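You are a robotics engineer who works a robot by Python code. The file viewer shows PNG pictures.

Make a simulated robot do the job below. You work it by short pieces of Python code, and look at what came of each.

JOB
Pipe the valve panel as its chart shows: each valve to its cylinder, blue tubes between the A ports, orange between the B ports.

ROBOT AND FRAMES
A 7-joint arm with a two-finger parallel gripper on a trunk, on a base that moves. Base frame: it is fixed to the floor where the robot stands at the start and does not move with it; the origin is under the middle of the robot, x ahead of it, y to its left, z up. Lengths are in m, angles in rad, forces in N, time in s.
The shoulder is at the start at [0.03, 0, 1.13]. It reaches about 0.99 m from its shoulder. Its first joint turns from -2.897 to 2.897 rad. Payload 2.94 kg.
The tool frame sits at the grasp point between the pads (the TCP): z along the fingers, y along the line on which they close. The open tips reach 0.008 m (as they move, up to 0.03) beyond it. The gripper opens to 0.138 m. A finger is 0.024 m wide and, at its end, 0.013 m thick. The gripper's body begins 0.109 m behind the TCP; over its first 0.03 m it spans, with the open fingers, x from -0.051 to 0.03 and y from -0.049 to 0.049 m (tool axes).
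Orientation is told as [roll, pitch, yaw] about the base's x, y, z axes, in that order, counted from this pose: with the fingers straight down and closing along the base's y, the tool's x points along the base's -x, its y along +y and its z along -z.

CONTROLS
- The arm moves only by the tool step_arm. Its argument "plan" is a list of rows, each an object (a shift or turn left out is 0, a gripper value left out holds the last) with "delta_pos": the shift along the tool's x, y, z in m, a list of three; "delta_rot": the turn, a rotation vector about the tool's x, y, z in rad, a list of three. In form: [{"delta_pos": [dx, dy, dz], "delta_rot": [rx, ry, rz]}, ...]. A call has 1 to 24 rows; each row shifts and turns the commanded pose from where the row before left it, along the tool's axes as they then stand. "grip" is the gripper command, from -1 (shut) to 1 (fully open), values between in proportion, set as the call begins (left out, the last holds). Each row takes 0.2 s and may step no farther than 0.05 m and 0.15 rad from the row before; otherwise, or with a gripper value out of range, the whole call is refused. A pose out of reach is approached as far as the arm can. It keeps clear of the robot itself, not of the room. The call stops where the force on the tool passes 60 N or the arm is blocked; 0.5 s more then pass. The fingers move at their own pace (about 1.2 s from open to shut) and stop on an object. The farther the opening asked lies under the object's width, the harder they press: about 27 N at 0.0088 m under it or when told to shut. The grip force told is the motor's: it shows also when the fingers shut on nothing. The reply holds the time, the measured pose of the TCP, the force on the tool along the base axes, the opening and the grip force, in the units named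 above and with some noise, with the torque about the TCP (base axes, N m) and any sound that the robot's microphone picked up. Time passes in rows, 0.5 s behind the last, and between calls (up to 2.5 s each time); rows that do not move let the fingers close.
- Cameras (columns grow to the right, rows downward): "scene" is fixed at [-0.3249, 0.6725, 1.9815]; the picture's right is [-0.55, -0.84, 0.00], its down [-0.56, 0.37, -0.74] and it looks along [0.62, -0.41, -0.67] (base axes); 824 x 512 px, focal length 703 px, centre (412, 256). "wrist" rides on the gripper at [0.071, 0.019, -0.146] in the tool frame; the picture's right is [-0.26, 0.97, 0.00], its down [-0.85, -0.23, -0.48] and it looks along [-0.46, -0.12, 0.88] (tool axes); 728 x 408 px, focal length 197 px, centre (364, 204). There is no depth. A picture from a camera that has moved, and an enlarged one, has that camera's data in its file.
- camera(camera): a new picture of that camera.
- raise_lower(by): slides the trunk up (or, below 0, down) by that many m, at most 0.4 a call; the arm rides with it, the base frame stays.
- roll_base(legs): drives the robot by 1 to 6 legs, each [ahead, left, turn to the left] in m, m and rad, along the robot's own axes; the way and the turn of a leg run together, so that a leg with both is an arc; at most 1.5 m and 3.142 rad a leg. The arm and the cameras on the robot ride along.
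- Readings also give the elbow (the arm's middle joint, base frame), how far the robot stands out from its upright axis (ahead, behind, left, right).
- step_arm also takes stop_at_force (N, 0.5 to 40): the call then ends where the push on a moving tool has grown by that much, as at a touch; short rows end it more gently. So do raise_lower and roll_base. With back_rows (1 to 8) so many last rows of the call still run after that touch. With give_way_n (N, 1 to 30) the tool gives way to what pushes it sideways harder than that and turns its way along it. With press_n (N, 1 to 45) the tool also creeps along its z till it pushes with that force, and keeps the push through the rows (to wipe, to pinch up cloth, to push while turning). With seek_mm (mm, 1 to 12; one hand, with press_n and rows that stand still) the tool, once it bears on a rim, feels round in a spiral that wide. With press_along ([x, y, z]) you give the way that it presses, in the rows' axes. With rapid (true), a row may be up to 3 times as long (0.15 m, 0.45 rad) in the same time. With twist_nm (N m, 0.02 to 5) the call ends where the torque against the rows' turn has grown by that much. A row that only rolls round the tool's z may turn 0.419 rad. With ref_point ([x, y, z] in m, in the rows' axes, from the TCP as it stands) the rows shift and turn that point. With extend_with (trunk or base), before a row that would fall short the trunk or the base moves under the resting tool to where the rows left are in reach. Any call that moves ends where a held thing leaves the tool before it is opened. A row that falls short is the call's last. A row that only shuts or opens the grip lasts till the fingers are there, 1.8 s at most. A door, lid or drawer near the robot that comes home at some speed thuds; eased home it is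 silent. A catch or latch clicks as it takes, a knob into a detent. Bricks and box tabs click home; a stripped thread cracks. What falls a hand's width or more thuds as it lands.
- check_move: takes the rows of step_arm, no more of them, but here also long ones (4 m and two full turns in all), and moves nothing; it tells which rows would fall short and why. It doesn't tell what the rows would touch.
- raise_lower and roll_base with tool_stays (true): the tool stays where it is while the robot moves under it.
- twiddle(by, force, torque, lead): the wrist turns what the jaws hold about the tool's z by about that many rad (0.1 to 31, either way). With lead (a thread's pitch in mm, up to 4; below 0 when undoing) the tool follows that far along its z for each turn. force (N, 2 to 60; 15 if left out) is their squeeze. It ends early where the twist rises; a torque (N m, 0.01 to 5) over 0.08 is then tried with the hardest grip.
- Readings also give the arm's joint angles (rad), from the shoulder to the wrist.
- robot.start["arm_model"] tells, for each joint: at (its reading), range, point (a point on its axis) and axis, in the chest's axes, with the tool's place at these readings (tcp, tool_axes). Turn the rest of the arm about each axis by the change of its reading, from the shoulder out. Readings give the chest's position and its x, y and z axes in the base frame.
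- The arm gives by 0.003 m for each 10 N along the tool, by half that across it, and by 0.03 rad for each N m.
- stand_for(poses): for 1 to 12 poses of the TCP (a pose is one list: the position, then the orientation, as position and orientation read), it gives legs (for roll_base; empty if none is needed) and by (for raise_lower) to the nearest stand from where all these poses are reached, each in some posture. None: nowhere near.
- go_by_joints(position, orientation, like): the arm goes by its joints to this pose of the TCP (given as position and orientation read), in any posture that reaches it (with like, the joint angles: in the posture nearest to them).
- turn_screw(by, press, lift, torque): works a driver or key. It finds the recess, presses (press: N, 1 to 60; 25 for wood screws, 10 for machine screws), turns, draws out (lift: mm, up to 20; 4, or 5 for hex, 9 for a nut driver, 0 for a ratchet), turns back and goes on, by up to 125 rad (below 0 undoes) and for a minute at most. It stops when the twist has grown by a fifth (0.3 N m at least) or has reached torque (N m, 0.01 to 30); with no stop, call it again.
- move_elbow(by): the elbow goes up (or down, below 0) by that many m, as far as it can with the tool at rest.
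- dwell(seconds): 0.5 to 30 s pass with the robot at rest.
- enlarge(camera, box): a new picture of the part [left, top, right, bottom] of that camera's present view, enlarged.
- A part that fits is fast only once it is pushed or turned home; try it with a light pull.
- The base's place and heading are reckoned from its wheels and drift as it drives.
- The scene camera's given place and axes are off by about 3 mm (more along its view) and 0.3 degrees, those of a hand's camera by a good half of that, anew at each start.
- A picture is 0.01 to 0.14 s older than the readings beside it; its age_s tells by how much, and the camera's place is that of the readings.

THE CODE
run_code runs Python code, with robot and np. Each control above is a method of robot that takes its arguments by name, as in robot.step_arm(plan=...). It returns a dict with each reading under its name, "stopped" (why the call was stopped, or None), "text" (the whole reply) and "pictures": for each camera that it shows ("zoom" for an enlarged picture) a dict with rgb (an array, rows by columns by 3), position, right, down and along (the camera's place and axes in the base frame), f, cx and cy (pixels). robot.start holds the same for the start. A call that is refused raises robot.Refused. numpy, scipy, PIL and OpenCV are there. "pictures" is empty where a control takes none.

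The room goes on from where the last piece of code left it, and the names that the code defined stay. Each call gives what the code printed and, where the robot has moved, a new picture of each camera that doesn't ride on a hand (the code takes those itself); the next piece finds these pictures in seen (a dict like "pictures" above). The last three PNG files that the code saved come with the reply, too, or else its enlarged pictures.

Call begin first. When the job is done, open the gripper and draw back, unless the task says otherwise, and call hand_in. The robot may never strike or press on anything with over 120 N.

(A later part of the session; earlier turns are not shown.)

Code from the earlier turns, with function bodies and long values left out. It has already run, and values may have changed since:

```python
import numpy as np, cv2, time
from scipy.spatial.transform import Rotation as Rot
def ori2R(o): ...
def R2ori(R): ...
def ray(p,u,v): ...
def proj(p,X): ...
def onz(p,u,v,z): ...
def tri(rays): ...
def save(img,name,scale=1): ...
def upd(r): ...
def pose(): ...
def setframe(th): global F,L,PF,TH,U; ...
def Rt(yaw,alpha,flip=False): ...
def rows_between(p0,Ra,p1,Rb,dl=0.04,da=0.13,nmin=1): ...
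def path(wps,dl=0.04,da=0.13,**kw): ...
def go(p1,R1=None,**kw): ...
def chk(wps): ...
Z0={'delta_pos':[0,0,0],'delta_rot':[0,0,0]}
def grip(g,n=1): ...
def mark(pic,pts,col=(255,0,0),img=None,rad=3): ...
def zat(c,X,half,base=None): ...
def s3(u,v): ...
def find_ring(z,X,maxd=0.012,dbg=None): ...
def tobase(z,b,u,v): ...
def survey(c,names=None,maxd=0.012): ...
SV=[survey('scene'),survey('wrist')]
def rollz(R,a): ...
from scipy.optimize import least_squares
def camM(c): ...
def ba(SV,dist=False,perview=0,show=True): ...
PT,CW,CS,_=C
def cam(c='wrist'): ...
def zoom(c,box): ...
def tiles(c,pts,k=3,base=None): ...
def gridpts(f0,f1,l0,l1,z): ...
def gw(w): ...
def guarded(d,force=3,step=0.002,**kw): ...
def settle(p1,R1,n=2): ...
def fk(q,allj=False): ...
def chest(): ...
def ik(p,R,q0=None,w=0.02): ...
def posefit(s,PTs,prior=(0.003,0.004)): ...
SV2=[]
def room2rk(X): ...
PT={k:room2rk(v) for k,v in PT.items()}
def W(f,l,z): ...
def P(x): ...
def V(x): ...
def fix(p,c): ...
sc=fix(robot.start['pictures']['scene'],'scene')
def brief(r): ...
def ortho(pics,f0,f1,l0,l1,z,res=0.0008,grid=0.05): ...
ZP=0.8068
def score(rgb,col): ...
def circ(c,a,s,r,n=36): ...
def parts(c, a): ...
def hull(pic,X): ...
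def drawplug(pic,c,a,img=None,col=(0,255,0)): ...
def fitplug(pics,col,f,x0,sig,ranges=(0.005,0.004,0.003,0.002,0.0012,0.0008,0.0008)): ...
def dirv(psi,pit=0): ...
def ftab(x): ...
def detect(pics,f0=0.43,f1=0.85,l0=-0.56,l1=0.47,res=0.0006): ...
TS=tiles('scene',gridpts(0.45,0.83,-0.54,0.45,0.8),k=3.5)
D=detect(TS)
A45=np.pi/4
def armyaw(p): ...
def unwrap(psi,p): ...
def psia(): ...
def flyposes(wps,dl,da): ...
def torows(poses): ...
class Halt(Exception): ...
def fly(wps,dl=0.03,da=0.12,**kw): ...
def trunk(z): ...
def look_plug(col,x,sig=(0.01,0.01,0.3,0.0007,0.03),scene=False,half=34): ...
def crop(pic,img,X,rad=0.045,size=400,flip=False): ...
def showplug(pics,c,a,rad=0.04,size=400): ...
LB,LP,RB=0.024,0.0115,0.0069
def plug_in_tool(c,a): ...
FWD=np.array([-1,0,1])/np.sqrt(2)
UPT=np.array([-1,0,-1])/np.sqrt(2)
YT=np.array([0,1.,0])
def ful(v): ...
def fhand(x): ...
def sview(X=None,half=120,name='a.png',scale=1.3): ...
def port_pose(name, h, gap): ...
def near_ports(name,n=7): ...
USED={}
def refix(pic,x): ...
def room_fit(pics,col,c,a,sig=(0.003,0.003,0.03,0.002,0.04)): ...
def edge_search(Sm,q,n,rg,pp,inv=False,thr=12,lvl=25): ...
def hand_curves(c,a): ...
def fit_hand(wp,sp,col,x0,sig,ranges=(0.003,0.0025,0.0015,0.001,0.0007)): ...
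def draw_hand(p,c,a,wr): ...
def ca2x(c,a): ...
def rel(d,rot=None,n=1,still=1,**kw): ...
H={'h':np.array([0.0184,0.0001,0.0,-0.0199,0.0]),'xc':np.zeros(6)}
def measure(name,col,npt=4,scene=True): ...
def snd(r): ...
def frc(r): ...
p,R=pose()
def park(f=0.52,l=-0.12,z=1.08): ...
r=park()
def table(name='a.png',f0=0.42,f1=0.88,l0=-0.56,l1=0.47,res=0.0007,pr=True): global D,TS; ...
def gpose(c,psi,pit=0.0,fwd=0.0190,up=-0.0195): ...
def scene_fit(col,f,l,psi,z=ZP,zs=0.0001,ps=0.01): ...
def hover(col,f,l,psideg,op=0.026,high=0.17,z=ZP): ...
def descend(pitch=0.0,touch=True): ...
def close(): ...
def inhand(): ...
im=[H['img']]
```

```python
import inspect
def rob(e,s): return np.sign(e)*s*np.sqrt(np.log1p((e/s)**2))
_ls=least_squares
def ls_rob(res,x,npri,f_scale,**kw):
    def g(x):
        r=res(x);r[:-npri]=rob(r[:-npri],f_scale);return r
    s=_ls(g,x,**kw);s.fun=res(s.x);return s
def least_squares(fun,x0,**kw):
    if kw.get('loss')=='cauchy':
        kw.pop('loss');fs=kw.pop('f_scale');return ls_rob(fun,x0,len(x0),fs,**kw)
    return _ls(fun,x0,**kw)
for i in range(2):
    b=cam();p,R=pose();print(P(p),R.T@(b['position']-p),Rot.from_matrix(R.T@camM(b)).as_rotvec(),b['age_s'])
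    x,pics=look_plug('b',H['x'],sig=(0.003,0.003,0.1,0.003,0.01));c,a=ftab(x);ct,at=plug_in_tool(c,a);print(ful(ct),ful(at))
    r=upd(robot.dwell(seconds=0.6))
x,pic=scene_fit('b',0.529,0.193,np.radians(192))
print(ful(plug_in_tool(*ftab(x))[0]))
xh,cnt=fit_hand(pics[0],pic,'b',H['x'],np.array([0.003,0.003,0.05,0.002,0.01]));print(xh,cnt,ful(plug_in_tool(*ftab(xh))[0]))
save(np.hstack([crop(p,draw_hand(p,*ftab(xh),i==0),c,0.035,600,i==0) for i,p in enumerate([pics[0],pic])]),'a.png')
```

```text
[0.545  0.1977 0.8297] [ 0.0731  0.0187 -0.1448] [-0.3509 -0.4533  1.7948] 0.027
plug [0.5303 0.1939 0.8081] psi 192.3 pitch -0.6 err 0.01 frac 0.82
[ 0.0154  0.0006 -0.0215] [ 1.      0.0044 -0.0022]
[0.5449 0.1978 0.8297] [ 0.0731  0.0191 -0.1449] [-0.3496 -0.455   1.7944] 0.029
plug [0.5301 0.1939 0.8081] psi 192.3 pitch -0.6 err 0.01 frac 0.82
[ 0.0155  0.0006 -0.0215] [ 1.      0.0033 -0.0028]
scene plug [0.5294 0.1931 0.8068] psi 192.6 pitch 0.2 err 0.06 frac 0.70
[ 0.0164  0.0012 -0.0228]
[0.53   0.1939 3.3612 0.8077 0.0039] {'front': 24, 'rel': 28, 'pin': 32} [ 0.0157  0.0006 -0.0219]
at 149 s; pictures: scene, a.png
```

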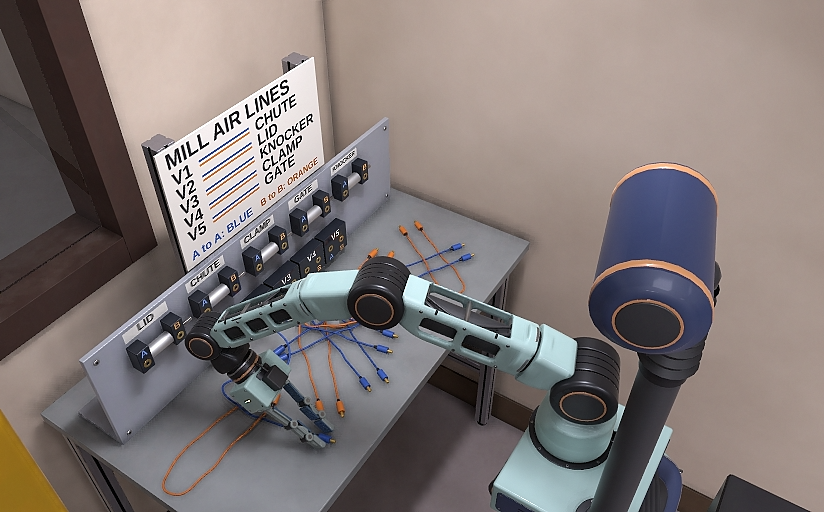

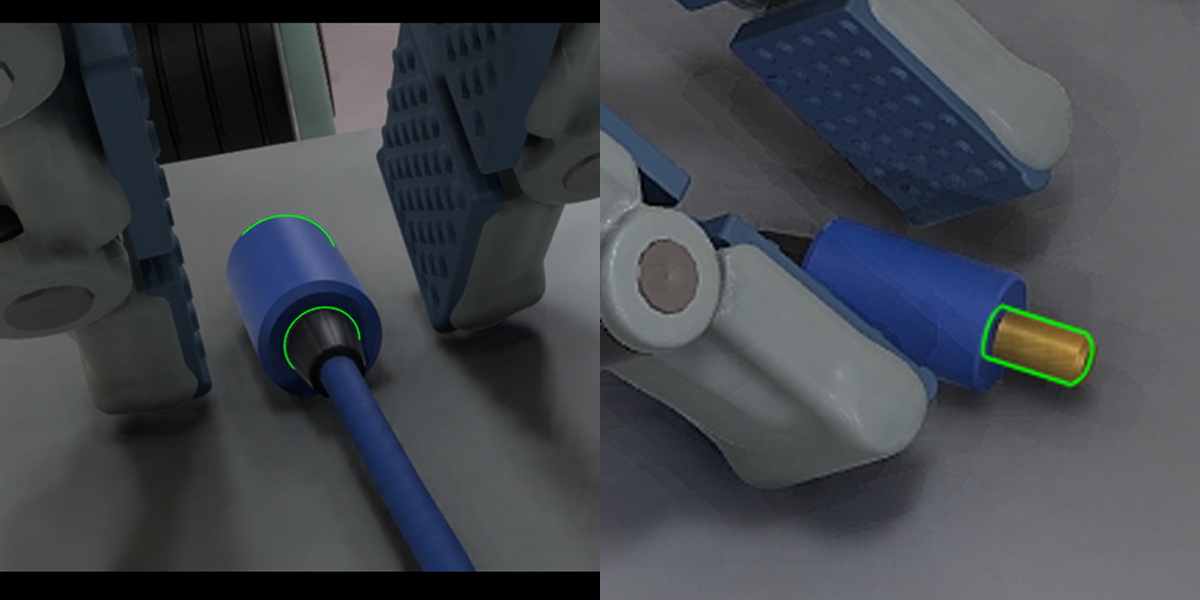

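```python
Ts=[];Ms=[]
for s in SV[1:]:
    b=dict(s['cam']);cc=CW;M=camM(b);o=np.array(b['position'])+M@cc[:3];M=M@Rot.from_rotvec(cc[3:]).as_matrix()
    p,R=s['pose'];Ts.append(R.T@(o-p));Ms.append(R.T@M)
for s in SV2:
    p,R=s['pose'];Ts.append(R.T@(s['cam']['position']-p));Ms.append(R.T@camM(s['cam']))
TCT=np.mean(Ts,0);MCT=Rot.from_matrix(Ms).mean().as_matrix();print(TCT,np.std(Ts,0),Rot.from_matrix(MCT).as_rotvec(),np.std([Rot.from_matrix(m@MCT.T).as_rotvec() for m in Ms],0))
def toolof(pic):
    R=camM(pic)@MCT.T;return np.array(pic['position'])-R@TCT,R
def intool(pic,c,a):
    p,R=toolof(pic);return ful(R.T@(c-p)),ful(R.T@a)
def hand_ca(pic,x):
    p,R=toolof(pic);return p+R@(FWD*x[0]+YT*x[1]+UPT*x[3]),R@((FWD*np.cos(x[2])+YT*np.sin(x[2]))*np.cos(x[4])+UPT*np.sin(x[4]))
def relto(pic,p1,R1,dl=0.012,still=2,**kw):
    p,R=toolof(pic);r=upd(robot.step_arm(plan=rows_between(p,R,np.array(p1),R1,dl,0.08)+[Z0]*still,**kw))
    if r['stopped']:raise Halt(r['text'])
    return r
GF,GU=0.0190,-0.0195
def hover(col,f,l,psideg,op=0.026,high=0.17,z=ZP,scene=True,pit=0.0):
    x=np.array([f,l,np.radians(psideg),z,pit]);pl=[]
    if scene:x,pic=scene_fit(col,f,l,np.radians(psideg),z);pl=[pic]
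    c,a=ftab(x);p1,R1=gpose(c,x[2],pit)
    r=fly([(p1+U*high,x[2],0.5),(p1+U*0.045,x[2],A45+pit)],grip=gw(op));r=upd(robot.dwell(seconds=0.5));print(brief(r))
    x1=x.copy();x1[3]+=0.0015
    x1,pics=look_plug(col,x1,sig=(0.005,0.005,0.1,0.002,0.01))
    H.update(x=x1,col=col,pic=pics[0],img=showplug(pics+pl,*ftab(x1),size=420))
    return x1
def relook(sig=(0.003,0.003,0.1,0.002,0.01)):
    x,pics=look_plug(H['col'],H['x'],sig=sig);c,a=ftab(x);ct,at=intool(pics[0],c,a);H.update(x=x,pic=pics[0])
    H['h']=np.array([ct[0],0.0008,0.0,ct[2],0.0]);return ct,at
def descend(pitch=0.0,touch=True):
    x=H['x'];p1,R1=gpose(ftab(x)[0],x[2],pitch)
    relto(H['pic'],p1+U*0.012,R1,stop_at_force=5);relook()
    x=H['x'];p1,R1=gpose(ftab(x)[0],x[2],pitch)
    relto(H['pic'],p1+U*0.005,R1,still=0,stop_at_force=5)
    r=guarded(-U*(0.010 if touch else 0.005),2.5,0.001);t='touch' if r['stopped'] else 'no touch';r=upd(robot.dwell(seconds=0.5))
    ct,at=relook();print(t,'in tool',np.round(ct*1e3,1),np.round(at,3))
    if abs(ct[0]-GF)>0.0013 and abs(ct[0]-GF)<0.008:
        a=ftab(H['x'])[1];rel(U*0.001,still=0);rel(a*(ct[0]-GF),still=0);r=rel(-U*0.001,still=2)
        ct,at=relook();print('adjusted',np.round(ct*1e3,1),np.round(at,3))
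    c,a=ftab(H['x']);H['img']=showplug([H['pic'],zat('scene',c,43)],c,a,size=420)
    return ct,at
def inhand():
    b=cam();c,a=hand_ca(b,H['h']);wp=zat('wrist',c,34,b)
    x,cnt=fit_hand(wp,None,H['col'],ca2x(c,a),np.array([0.001,0.001,0.02,0.002,0.05]));c2,a2=ftab(x);ct,at=intool(wp,c2,a2)
    print('in hand',np.round(ct*1e3,1),np.round(at,3),cnt)
    return crop(wp,draw_hand(wp,c2,a2,True),c2,0.035,420,True)
ct,at=relook();print(ct,at)
a=ftab(H['x'])[1];rel(U*0.001,still=0);rel(a*(ct[0]-GF),still=0);r=rel(-U*0.001,still=2)
ct,at=relook();print('adjusted',np.round(ct*1e3,1),np.round(at,3))
close();im=[inhand()]
r=fly([(pose()[0]+U*0.05,None,None)],dl=0.012);im.append(inhand())
save(np.hstack(im),'a.png')
```

```text
[ 0.0704  0.0195 -0.1443] [0.001  0.0011 0.001 ] [-0.3494 -0.4537  1.7953] [0.0008 0.0011 0.0006]
plug [0.5301 0.1938 0.808 ] psi 192.3 pitch -0.6 err 0.02 frac 0.82
[ 0.0178  0.0012 -0.0202] [ 1.      0.0029 -0.003 ]
plug [0.5283 0.194  0.8097] psi 192.3 pitch -0.5 err 0.03 frac 0.78
adjusted [ 19.7   1.7 -20.3] [ 1.     0.003 -0.001]
closed w=0.0128 gf=26.9 F=[ 0.3 -0.5 -0.2]
in hand [ 19.8   0.1 -19.8] [ 0.998  0.022 -0.058] {'front': 23, 'rel': 11, 'pin': 0}
in hand [ 19.7   0.4 -20.4] [1.    0.006 0.027] {'front': 23, 'rel': 24, 'pin': 0}
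at 154 s; pictures: scene, a.png
```

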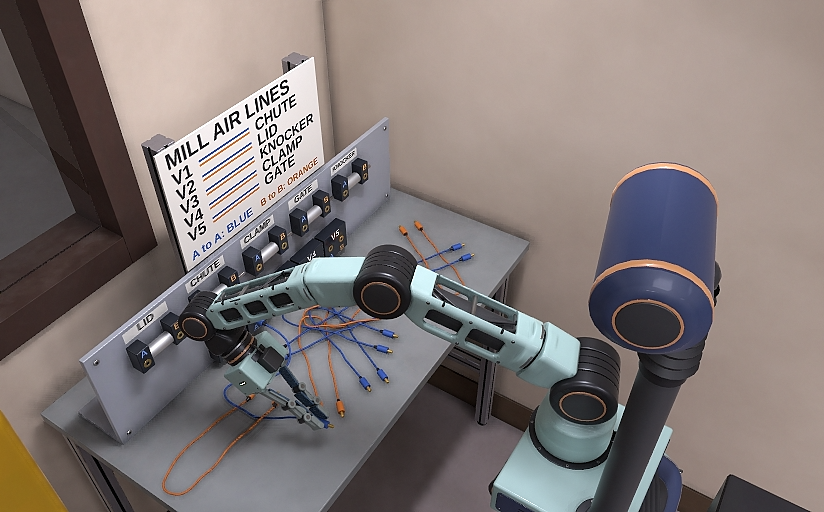

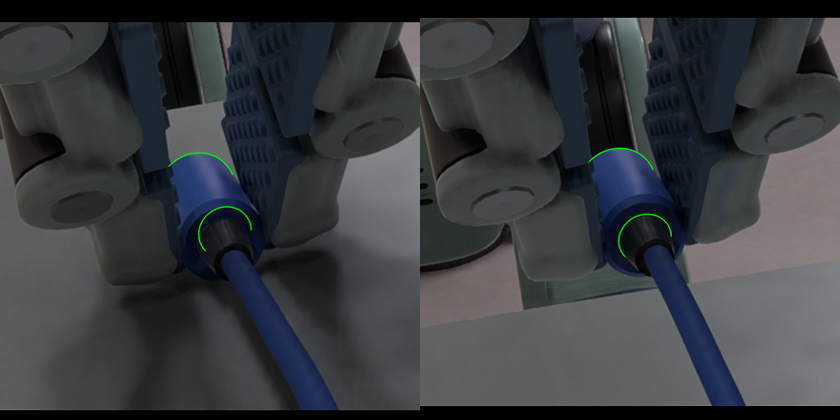

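```python
H['h']=np.array([0.0197,0.0004,0,-0.0204,0.0])
r=fly([(W(0.56,0.17,0.95),np.radians(165),None),(W(0.60,0.18,1.02),np.radians(90),None),(W(0.64,0.25,1.03),np.radians(30),None),(W(0.68,0.32,1.01),0,None)],dl=0.02,da=0.1);print(brief(r),snd(r))
z=sview(W(0.68,0.22,0.88),90)
save(np.rot90(cam()['rgb'],2),'w.png',1.5)
```

```text
t=162 P=[0.6806 0.3222 1.0111] ori=[-0.003  -0.783   0.0102] F=[-0.1 -0.5  0. ] w=0.0132 gf=26.8 q=[-1.48  0.68 -1.07  1.74  0.27  0.38  0.49] stop=None []
at 162 s; pictures: scene, a.png, w.png
```

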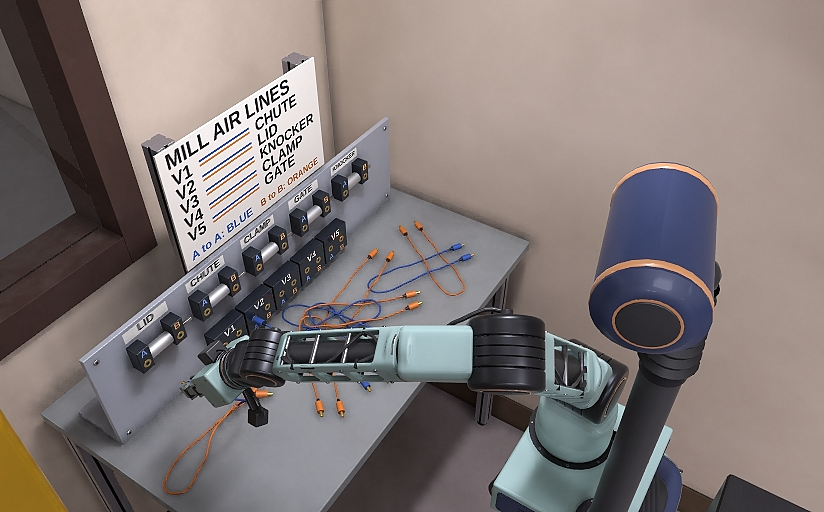

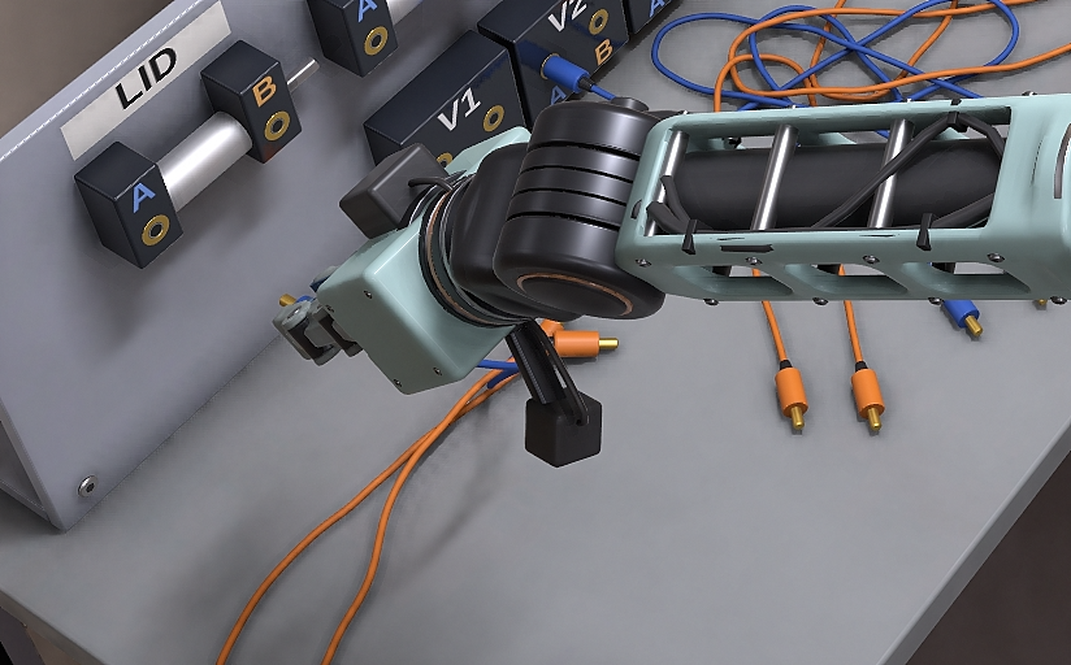

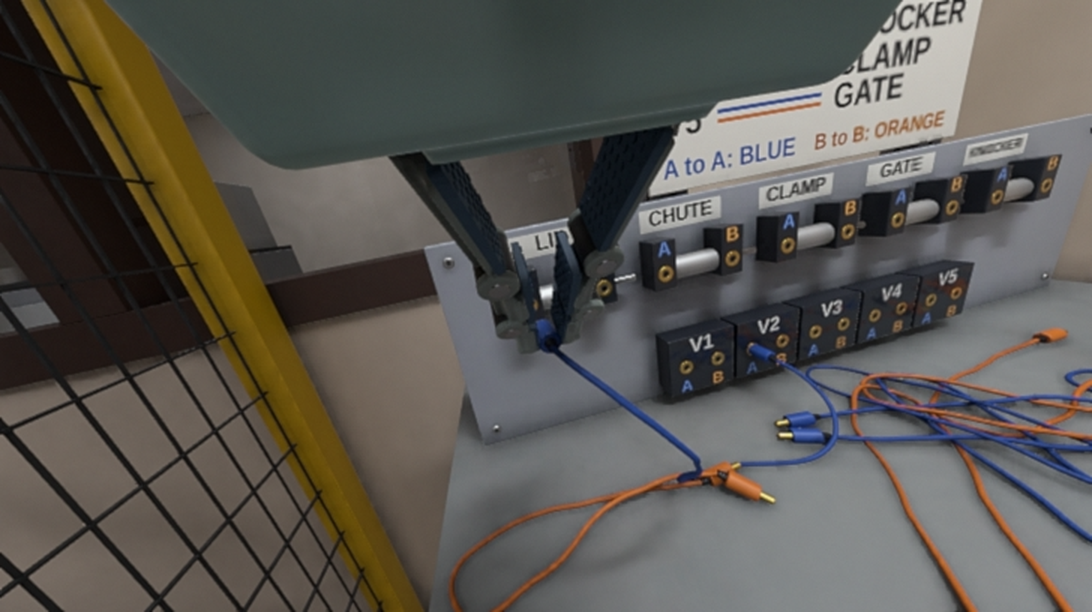

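```python
b=cam()
z=zoom('wrist',[728-715/1.5-60,408-475/1.5-34,728-715/1.5+60,408-475/1.5+34]);save(z['rgb'][::-1,::-1],'a.png',1.8)
z2=zoom('scene',[215,365,325,435]);save(z2['rgb'],'b.png',1.3)
print(tri([ray(b,728-765/1.5,408-499/1.5),ray(sc,270,394)]))
```

```text
(array([0.5704, 0.4315, 0.7928]), [np.float64(0.00026098084925619457), np.float64(0.0002609808492561789)])
at 162 s; pictures: a.png, b.png
```

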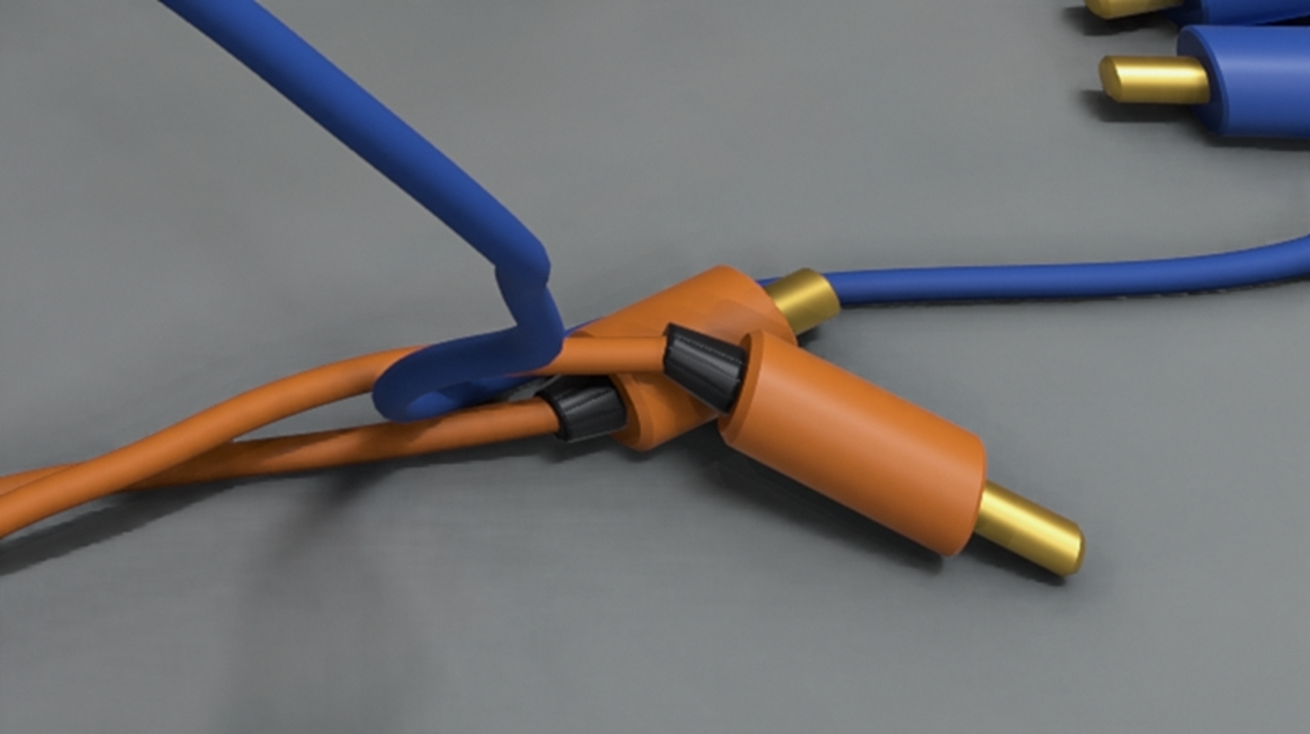

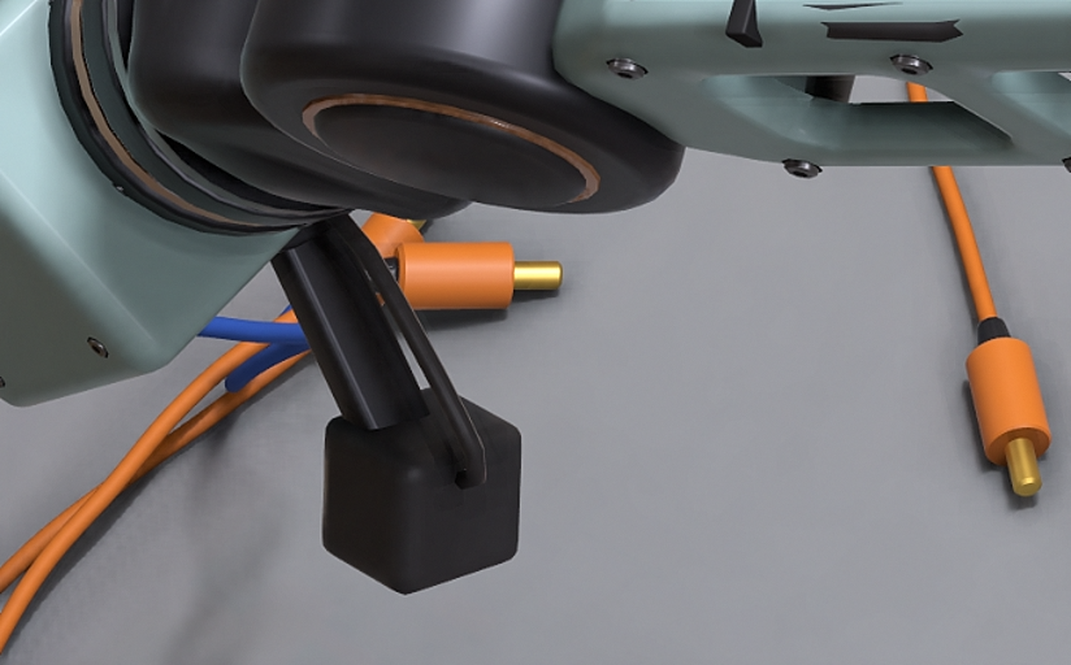

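```python
r=fly([(W(0.64,0.15,1.05),0,None),(W(0.62,0.02,1.08),0,None)],dl=0.02,da=0.1);print(brief(r),snd(r))
z=sview(W(0.68,0.2,0.85),80)
save(np.rot90(cam()['rgb'],2),'w.png',1.5)
```

```text
t=167 P=[0.6197 0.0207 1.0815] ori=[-0.001  -0.774   0.0052] F=[ 0.2 -0.8 -0.6] w=0.0132 gf=26.7 q=[-0.8  -0.16 -0.67  2.22 -0.54  0.32  0.54] stop=None []
at 168 s; pictures: scene, a.png, w.png
```

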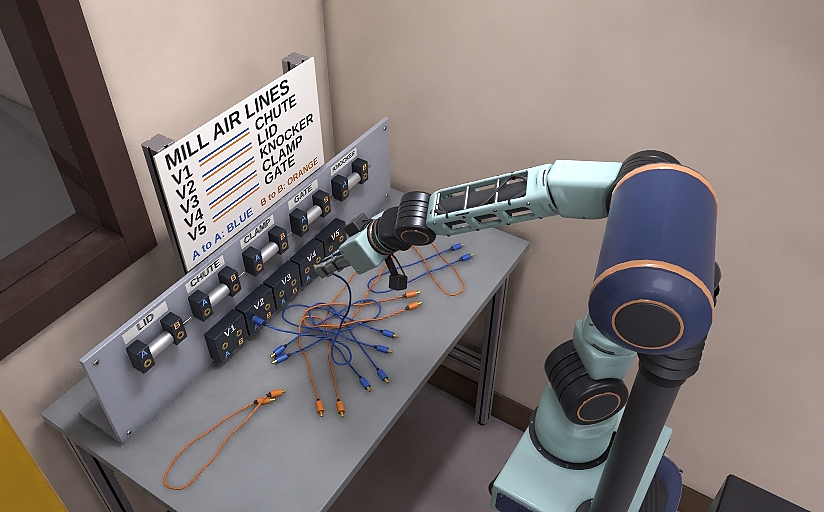

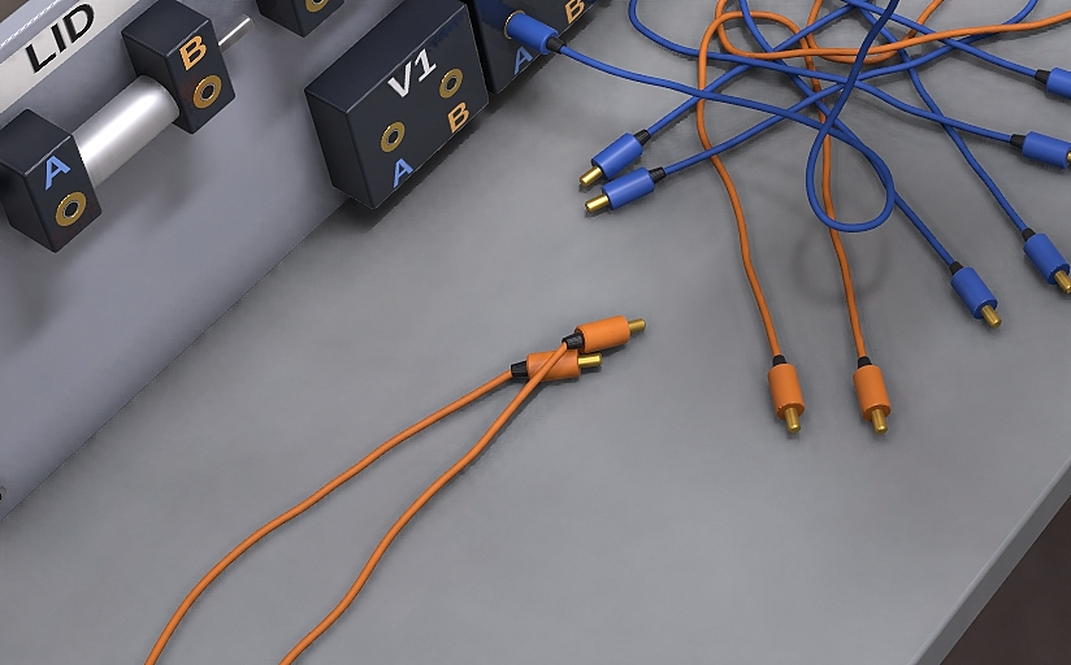

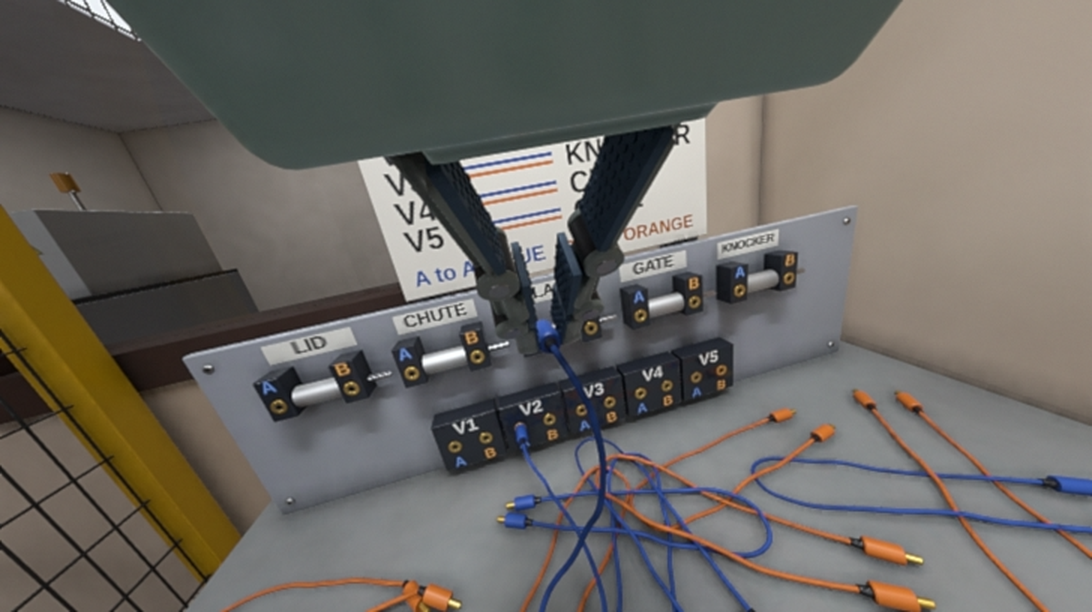

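```python
def measure(name,npt=4,scene=True,fsig=0.0012):
    col=H['col'];b=cam();cand=[k for k in sorted(PT,key=lambda k:np.linalg.norm(PT[k]-PT[name])) if k not in USED and k!=name]
    obs={};c,a=hand_ca(b,H['h'])
    for k in cand[:10]:
        uv=proj(b,PT[k])
        if not(10<uv[0]<718 and 10<uv[1]<300) or np.linalg.norm(uv-proj(b,c))<22:continue
        z=zat('wrist',PT[k],34,b);e=find_ring(z,PT[k],0.006)
        if e and e[5]<0.025: obs[k]=(np.array([(e[1]-z['cx'])/z['f'],(e[2]-z['cy'])/z['f']]),e)
        if len(obs)>=npt:break
    xc=np.zeros(6);e=-1
    if obs: xc,e=posefit({'cam':b,'obs':obs},PT,(0.0012,0.0012))
    wp=refix(zat('wrist',c,34,b),xc);c,a=hand_ca(wp,H['h']);sp=zat('scene',c,43)
    x,cnt=fit_hand(wp,sp if scene else None,col,ca2x(c,a),np.array([fsig,0.002,0.015,0.002,0.04]));c2,a2=ftab(x)
    ct,at=intool(wp,c2,a2);err=V(c2+a2*(LB/2+LP)-PT[name])
    print(name,'rings',len(obs),'%.2f'%e,'camoff',np.round(V(xc[:3])*1e3,1),cnt,'tip-port mm',np.round(err*1e3,1),'yaw/pitch %.3f %.3f'%(x[2],x[4]),'in hand',np.round(ct*1e3,1))
    H['img']=np.hstack([crop(p,mark(p,[PT[name]],img=draw_hand(p,c2,a2,i==0)),c2+a2*0.008,0.035,420,i==0) for i,p in enumerate([wp,sp])])
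    H['last']=np.array([ct[0],ct[1],np.arcsin(at[1]),ct[2],np.arcsin(at[2])]);H['err']=err;H['cnt']=cnt
    return err,x,cnt
def approach(name,gap=0.013,pre=None):
    p1,R1=port_pose(name,H['h'],gap)
    r=fly((pre if pre is not None else [(p1-F*0.05+U*0.03,0,A45)])+[(p1-F*0.02,0,A45)],dl=0.02)
    r=fly([(p1,0,A45)],dl=0.007,stop_at_force=6);r=upd(robot.dwell(seconds=0.5));print(brief(r))
def align(name,scene=True,gap=0.010):
    ims=[]
    for i in range(4):
        err,x,cnt=measure(name,scene=scene);ims.append(H['img'])
        if cnt['front']<12:raise Halt('poor fit')
        if i==0 and cnt['pin']>=15:H['h'][[0,3]]=H['last'][[0,3]]
        if np.hypot(err[1],err[2])<0.0005:break
        if np.hypot(err[1],err[2])>0.008:raise Halt('far off')
        rel(PF@np.array([-gap-err[0],-err[1],-err[2]]),n=1,still=2)
    H['img']=np.hstack([ims[0],ims[-1]]);return err
def push(name):
    g=-H['err'][0];log=[];snap=False
    def step(d,n=1,**kw):
        nonlocal snap
        r=rel(d,n=n,still=3,**kw);f=frc(r);log.append('%.0f:%s%s'%(P(r['position'])[0]*1e3,np.round(f).astype(int).tolist(),'*' if snd(r) else ''))
        if any('snap' in s for s in snd(r)):snap=True
        elif snd(r):print(snd(r))
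        return r,f
    r,f=step(F*(g-0.002),n=3,stop_at_force=5)
    if r['stopped']:print(log);raise Halt('early touch')
    depth=-0.002
    for i in range(3):
        r,f=step(F*0.002,stop_at_force=12);depth+=0.002
    if f[0]<-7.5:
        print(log);rel(-F*(g+depth),n=3);raise Halt('missed the hole')
    while depth<0.026:
        side=np.clip(np.array([0,f[1],f[2]])*0.00012,-0.0005,0.0005)*(np.abs(f)>1.5)
        r,f=step(F*0.002+PF@side,stop_at_force=20);depth+=0.002
        if (snap and f[0]<-14.5) or f[0]<-22:break
    print(' '.join(log),'snap',snap,'cmd depth',round(depth*1e3));log.clear()
    if not snap:raise Halt('no snap')
    r,f=step(F*f[0]/2300,n=3);back=0
    while f[0]<3 and back<0.006:
        r,f=step(-F*0.0012);back+=0.0012
    print('pull',' '.join(log),'w',r['grip_width'])
    if f[0]<3:raise Halt('pull test failed')
    r,f=step(F*f[0]/2300)
def release(name,tag,op=0.025):
    r=grip(gw(op),1);p,R=pose()
    r=fly([(p-R[:,2]*0.03+U*0.005,0,A45),(p-R[:,2]*0.08+U*0.02,0,A45)],dl=0.012);print('released',np.round(frc(r),1),snd(r));USED[name]=tag
r=fly([(W(0.66,0.22,1.14),0,A45)],dl=0.02);trunk(0.95)
approach('LIDA');align('LIDA');save(H['img'],'a.png')
save(np.rot90(cam()['rgb'],2),'w.png',1.5)
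```

```text
t=177 P=[0.7601 0.3192 0.998 ] ori=[-0.003  -0.788  -0.0018] F=[ 0.8 -0.4  0. ] w=0.0132 gf=27.1 q=[-0.78  0.51 -0.23  1.34 -0.5   0.69  0.9 ] stop=None
LIDA rings 4 0.04 camoff [-0.3 -0.3 -0.6] {'front': 17, 'rel': 30, 'pin': 26} tip-port mm [-13.8  -0.9   0.1] yaw/pitch 0.009 0.021 in hand [ 17.9   0.6 -20.3]
LIDA rings 4 0.03 camoff [ 0.6 -0.3  0. ] {'front': 16, 'rel': 30, 'pin': 26} tip-port mm [-10.1   0.8   0.5] yaw/pitch 0.012 0.022 in hand [ 17.8   0.7 -20.2]
LIDA rings 4 0.03 camoff [ 0.6 -0.5 -0.1] {'front': 17, 'rel': 28, 'pin': 26} tip-port mm [-10.5   0.6   0.8] yaw/pitch 0.013 0.023 in hand [ 17.6   0.8 -20.1]
LIDA rings 4 0.02 camoff [ 0.4 -0.2 -0.2] {'front': 17, 'rel': 30, 'pin': 26} tip-port mm [-9.8 -0.4 -0.4] yaw/pitch 0.011 0.021 in hand [ 17.3   0.8 -20. ]
at 180 s; pictures: scene, a.png, w.png
```

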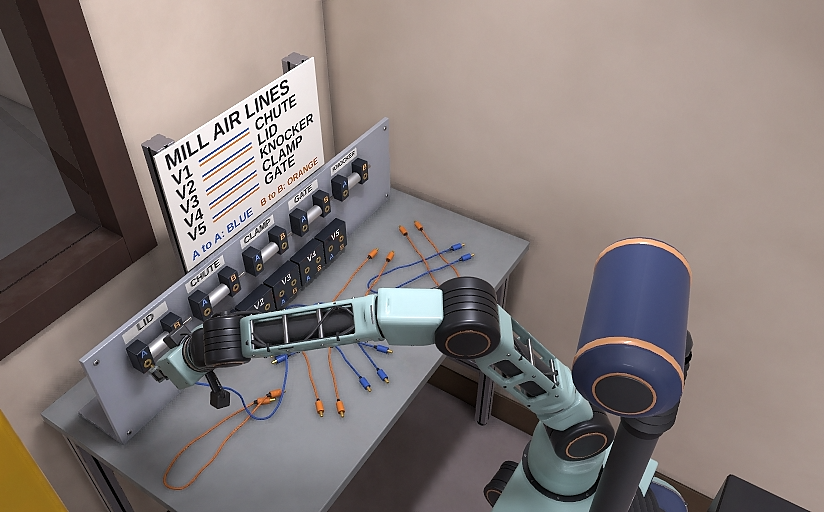

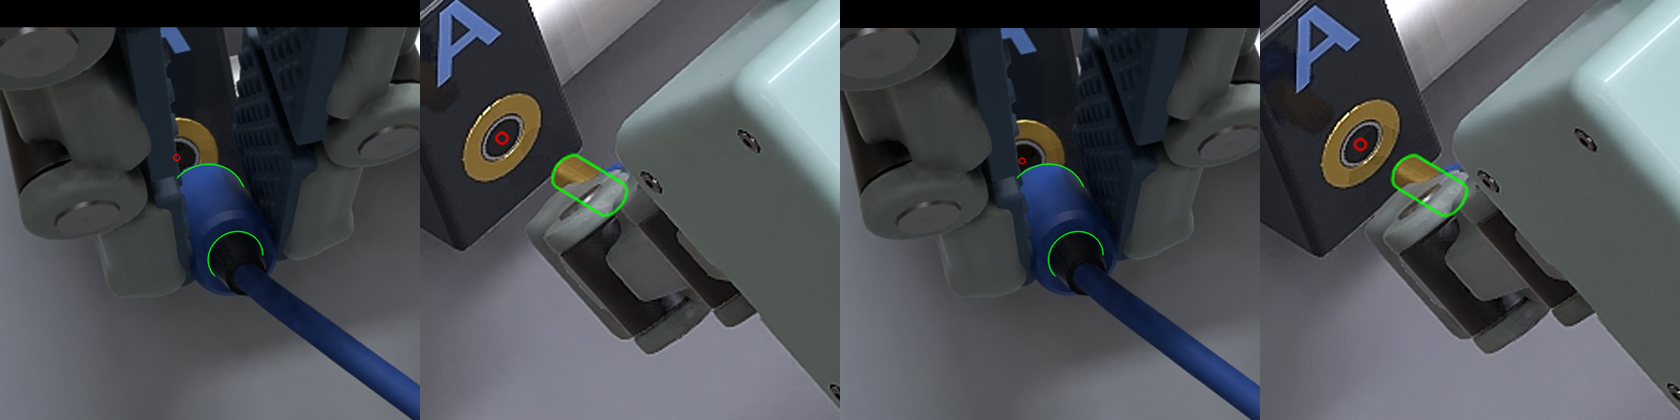

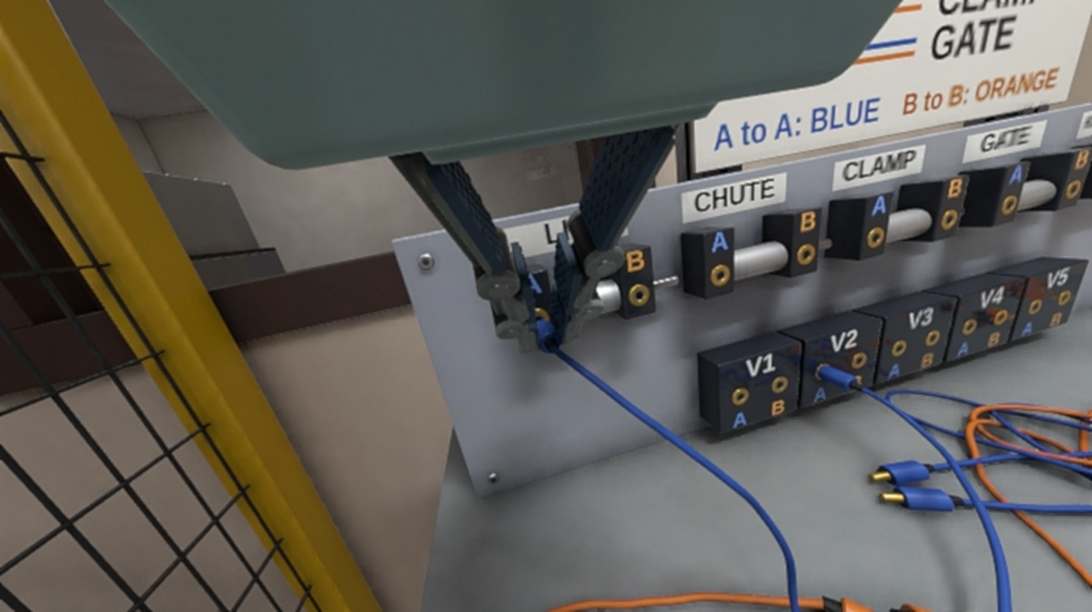

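```python
push('LIDA');release('LIDA','B4');r=park(0.52,-0.12,1.10);table()
z=sview(W(0.72,0.2,0.88),70,'b.png',1.2)
```

```text
771:[0, 0, 0] 775:[0, 0, 0] 775:[-1, 0, 1] 776:[-2, -2, 0] 778:[-3, -2, 1] 780:[-5, -3, 2] 780:[-8, -3, 1] 780:[-10, -2, 0] 783:[-10, -2, 0] 785:[-9, -2, 0]* 785:[-13, -2, 0] 785:[-17, -3, 0] snap True cmd depth 20
pull 785:[-2, 1, 0] 785:[2, 3, 0] 785:[2, 2, 0] 785:[5, 2, -1] w 0.0129
released [-0.4  0.5  0.1] []
b 0.746 0.070 80; b 0.727 0.084 67; b 0.590 -0.427 -122; b 0.576 -0.095 -173; b 0.562 -0.052 -170; b 0.551 -0.406 -120; b 0.542 0.043 154; b 0.524 0.006 154; o 0.754 -0.294 -92; o 0.740 -0.408 -30; o 0.712 -0.309 -79; o 0.687 0.190 -139; o 0.678 0.162 -132; o 0.598 -0.224 -130; o 0.584 0.139 138; o 0.573 -0.197 -121; o 0.549 0.117 138
at 204 s; pictures: scene, a.png, b.png
```

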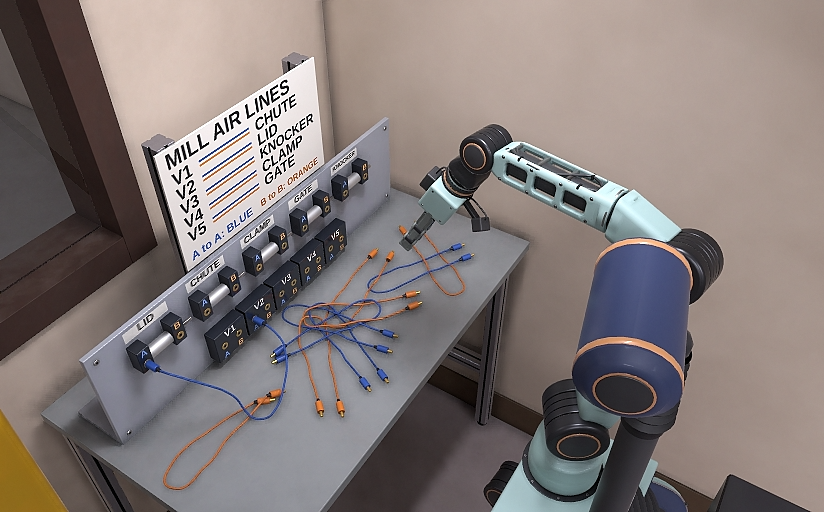

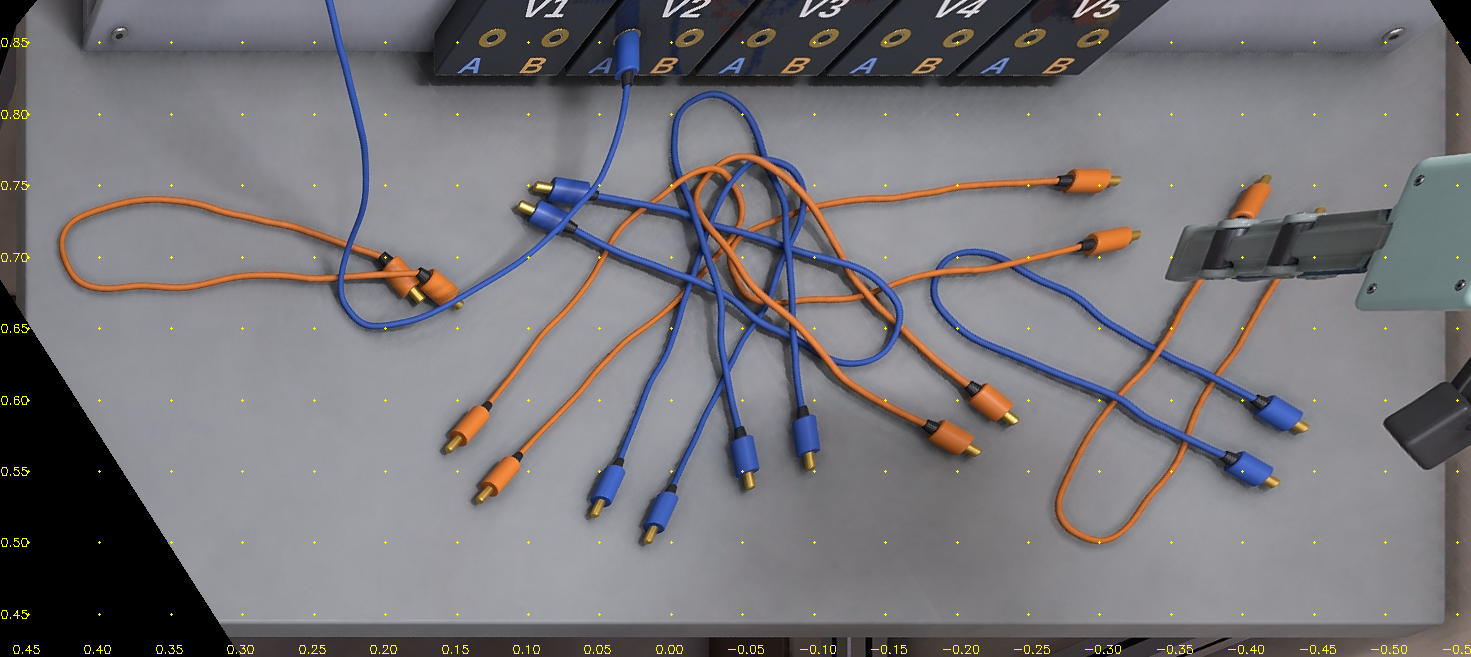

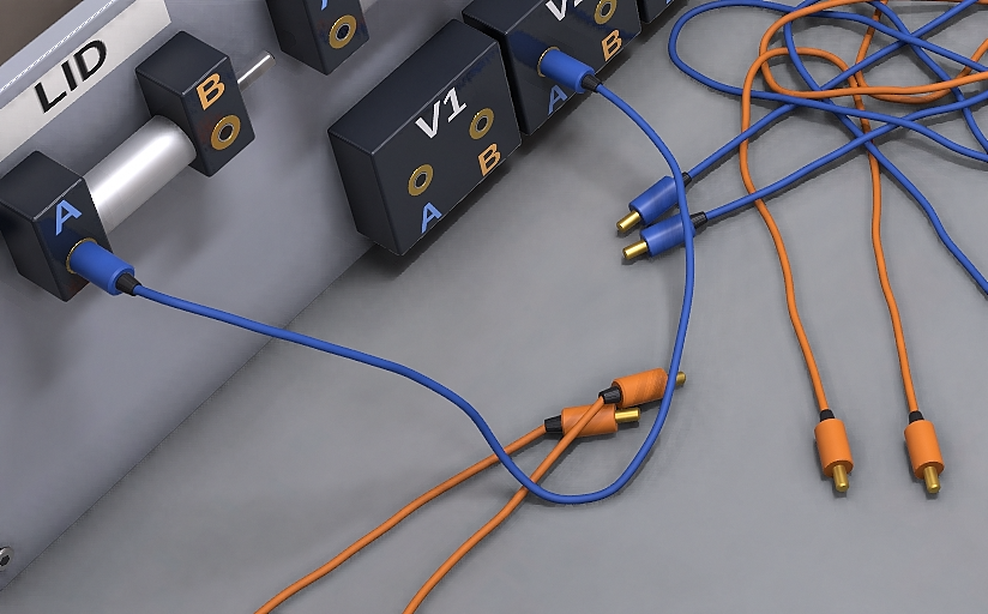

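```python
def pinch_hover(f,l,psideg,op=0.02,high=0.2):
    ps=np.radians(psideg)
    r=fly([(W(f,l,0.83+high),ps,0.0),(W(f,l,0.87),ps,0.0)],grip=gw(op));r=upd(robot.dwell(seconds=0.5));print(brief(r))
    b=cam();z=zat('wrist',W(f,l,0.803),50,b);p,R=toolof(b)
    pts=[p+R@np.array([x,y,0])-U*(p[2]-0.803) for x in(-.012,.012) for y in(-op/2,op/2)]
    H['img']=crop(z,mark(z,pts),W(f,l,0.803),0.06,500,True)
trunk(1.04)
pinch_hover(0.679,0.375,-90)
save(H['img'],'a.png');z=sview(W(0.70,0.3,0.88),70,'b.png',1.0)
```

```text
Traceback (most recent call last):
  File "code40", line 9, in <module>
    pinch_hover(0.679,0.375,-90)
    ~~~~~~~~~~~^^^^^^^^^^^^^^^^^
  File "code40", line 4, in pinch_hover
    r=fly([(W(f,l,0.83+high),ps,0.0),(W(f,l,0.87),ps,0.0)],grip=gw(op));r=upd(robot.dwell(seconds=0.5));print(brief(r))
  File "code19", line 30, in fly
    if 'every row is in reach' not in ck: raise Halt('check: '+ck)
                                          ^^^^^^^^^^^^^^^^^^^^^^^^
Halt: check: would fall short: row 19 (row 19: the arm is stretched; short by 0.022 m and 0.052 rad; another posture of the arm reaches the last pose; with extend_with the robot looks for a place from which the rows are in reach)
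at 206 s; pictures: scene
```

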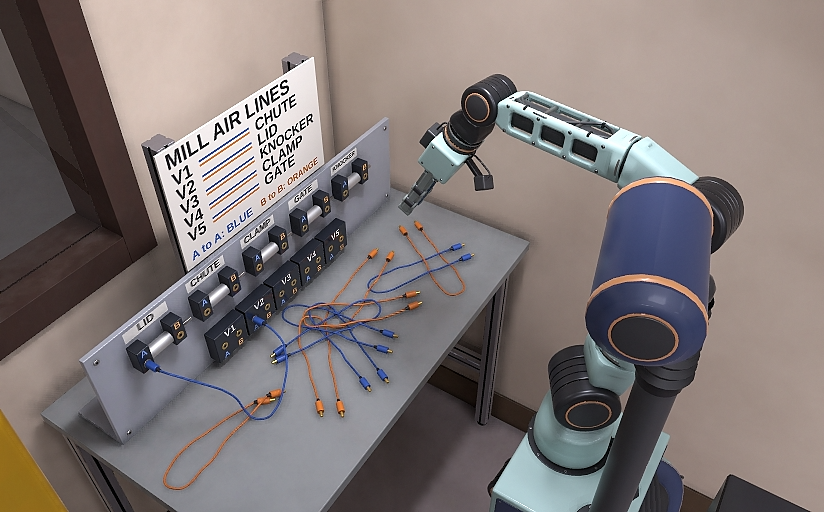

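```python
trunk(1.14)
r=fly([(W(0.60,0.2,1.15),-0.8,0.1)]);print(brief(r))
pinch_hover(0.679,0.375,-90,high=0.17)
save(H['img'],'a.png');z=sview(W(0.70,0.3,0.88),70,'b.png',1.0)
```

```text
t=210 P=[0.5981 0.1996 1.1513] ori=[-0.001  -0.099  -0.8008] F=[0.8 0.5 0. ] w=0.0248 gf=0.0 q=[-0.65  0.38 -0.28  1.42  0.01  1.32  1.19] stop=None
t=214 P=[0.6819 0.3781 0.8687] ori=[ 0.006   0.     -1.5648] F=[ 0.8 -0.  -0.2] w=0.0199 gf=0.0 q=[-0.71  1.17 -0.28  0.84  0.28  1.16  2.04] stop=None
at 214 s; pictures: scene, a.png, b.png
```

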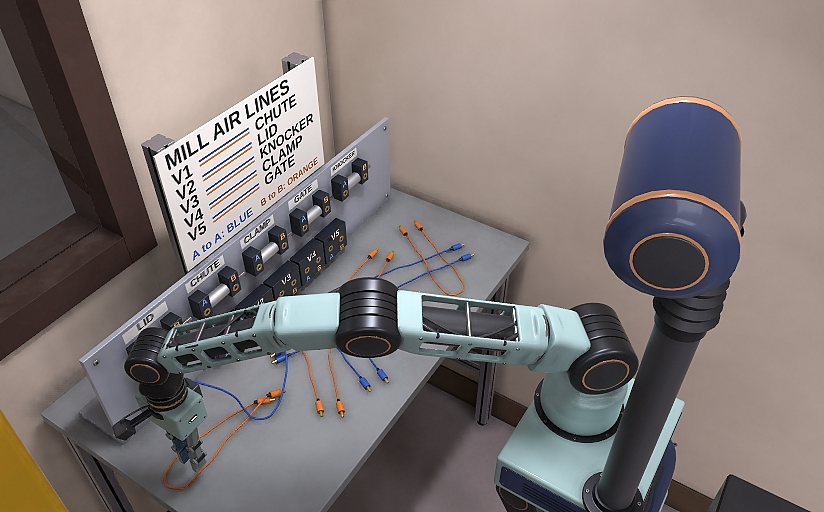

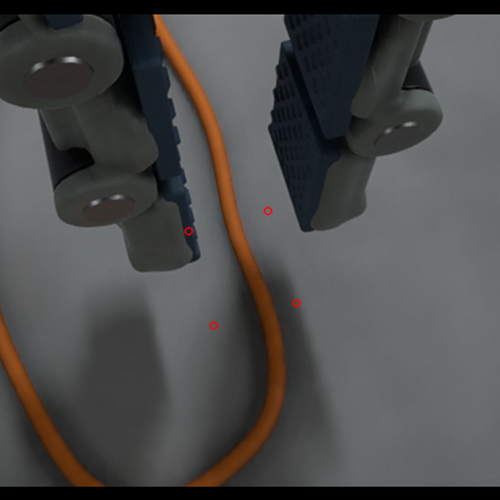

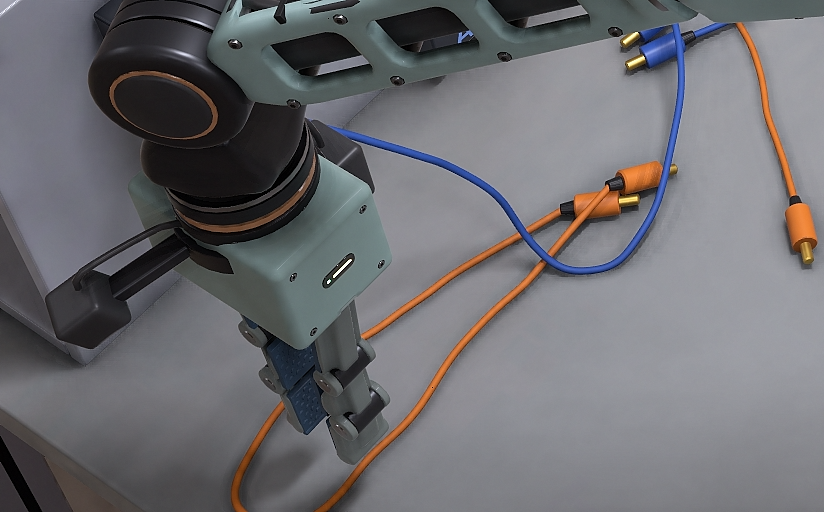

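```python
def pinch():
    p,_=pose();rel(-U*(p[2]-0.836),n=4,still=0,stop_at_force=4)
    r=guarded(-U*0.014,2.5,0.001);print('touch' if r['stopped'] else 'no touch',P(r['position']))
    r=grip(-1,1);r=grip(-1,2);print('w',r['grip_width'],r['grasp_force'],np.round(frc(r),1))
pinch()
r=fly([(W(0.675,0.375,0.85),None,None),(W(0.58,0.39,0.86),np.radians(-85),None),(W(0.50,0.40,0.85),np.radians(-85),None)],dl=0.015);print(brief(r))
z=sview(W(0.58,0.28,0.82),70,'b.png',1.2)
```

```text
touch [0.683  0.3767 0.8287]
w 0.0012 25.9 [0.2 0.4 0.2]
t=223 P=[0.5    0.4015 0.8506] ori=[-0.001   0.003  -1.4908] F=[ 0.1 -0.2  0.4] w=0.0012 gf=27.1 q=[-0.99  0.85 -0.26  1.56  0.28  0.77  2.1 ] stop=None
at 223 s; pictures: scene, b.png
```

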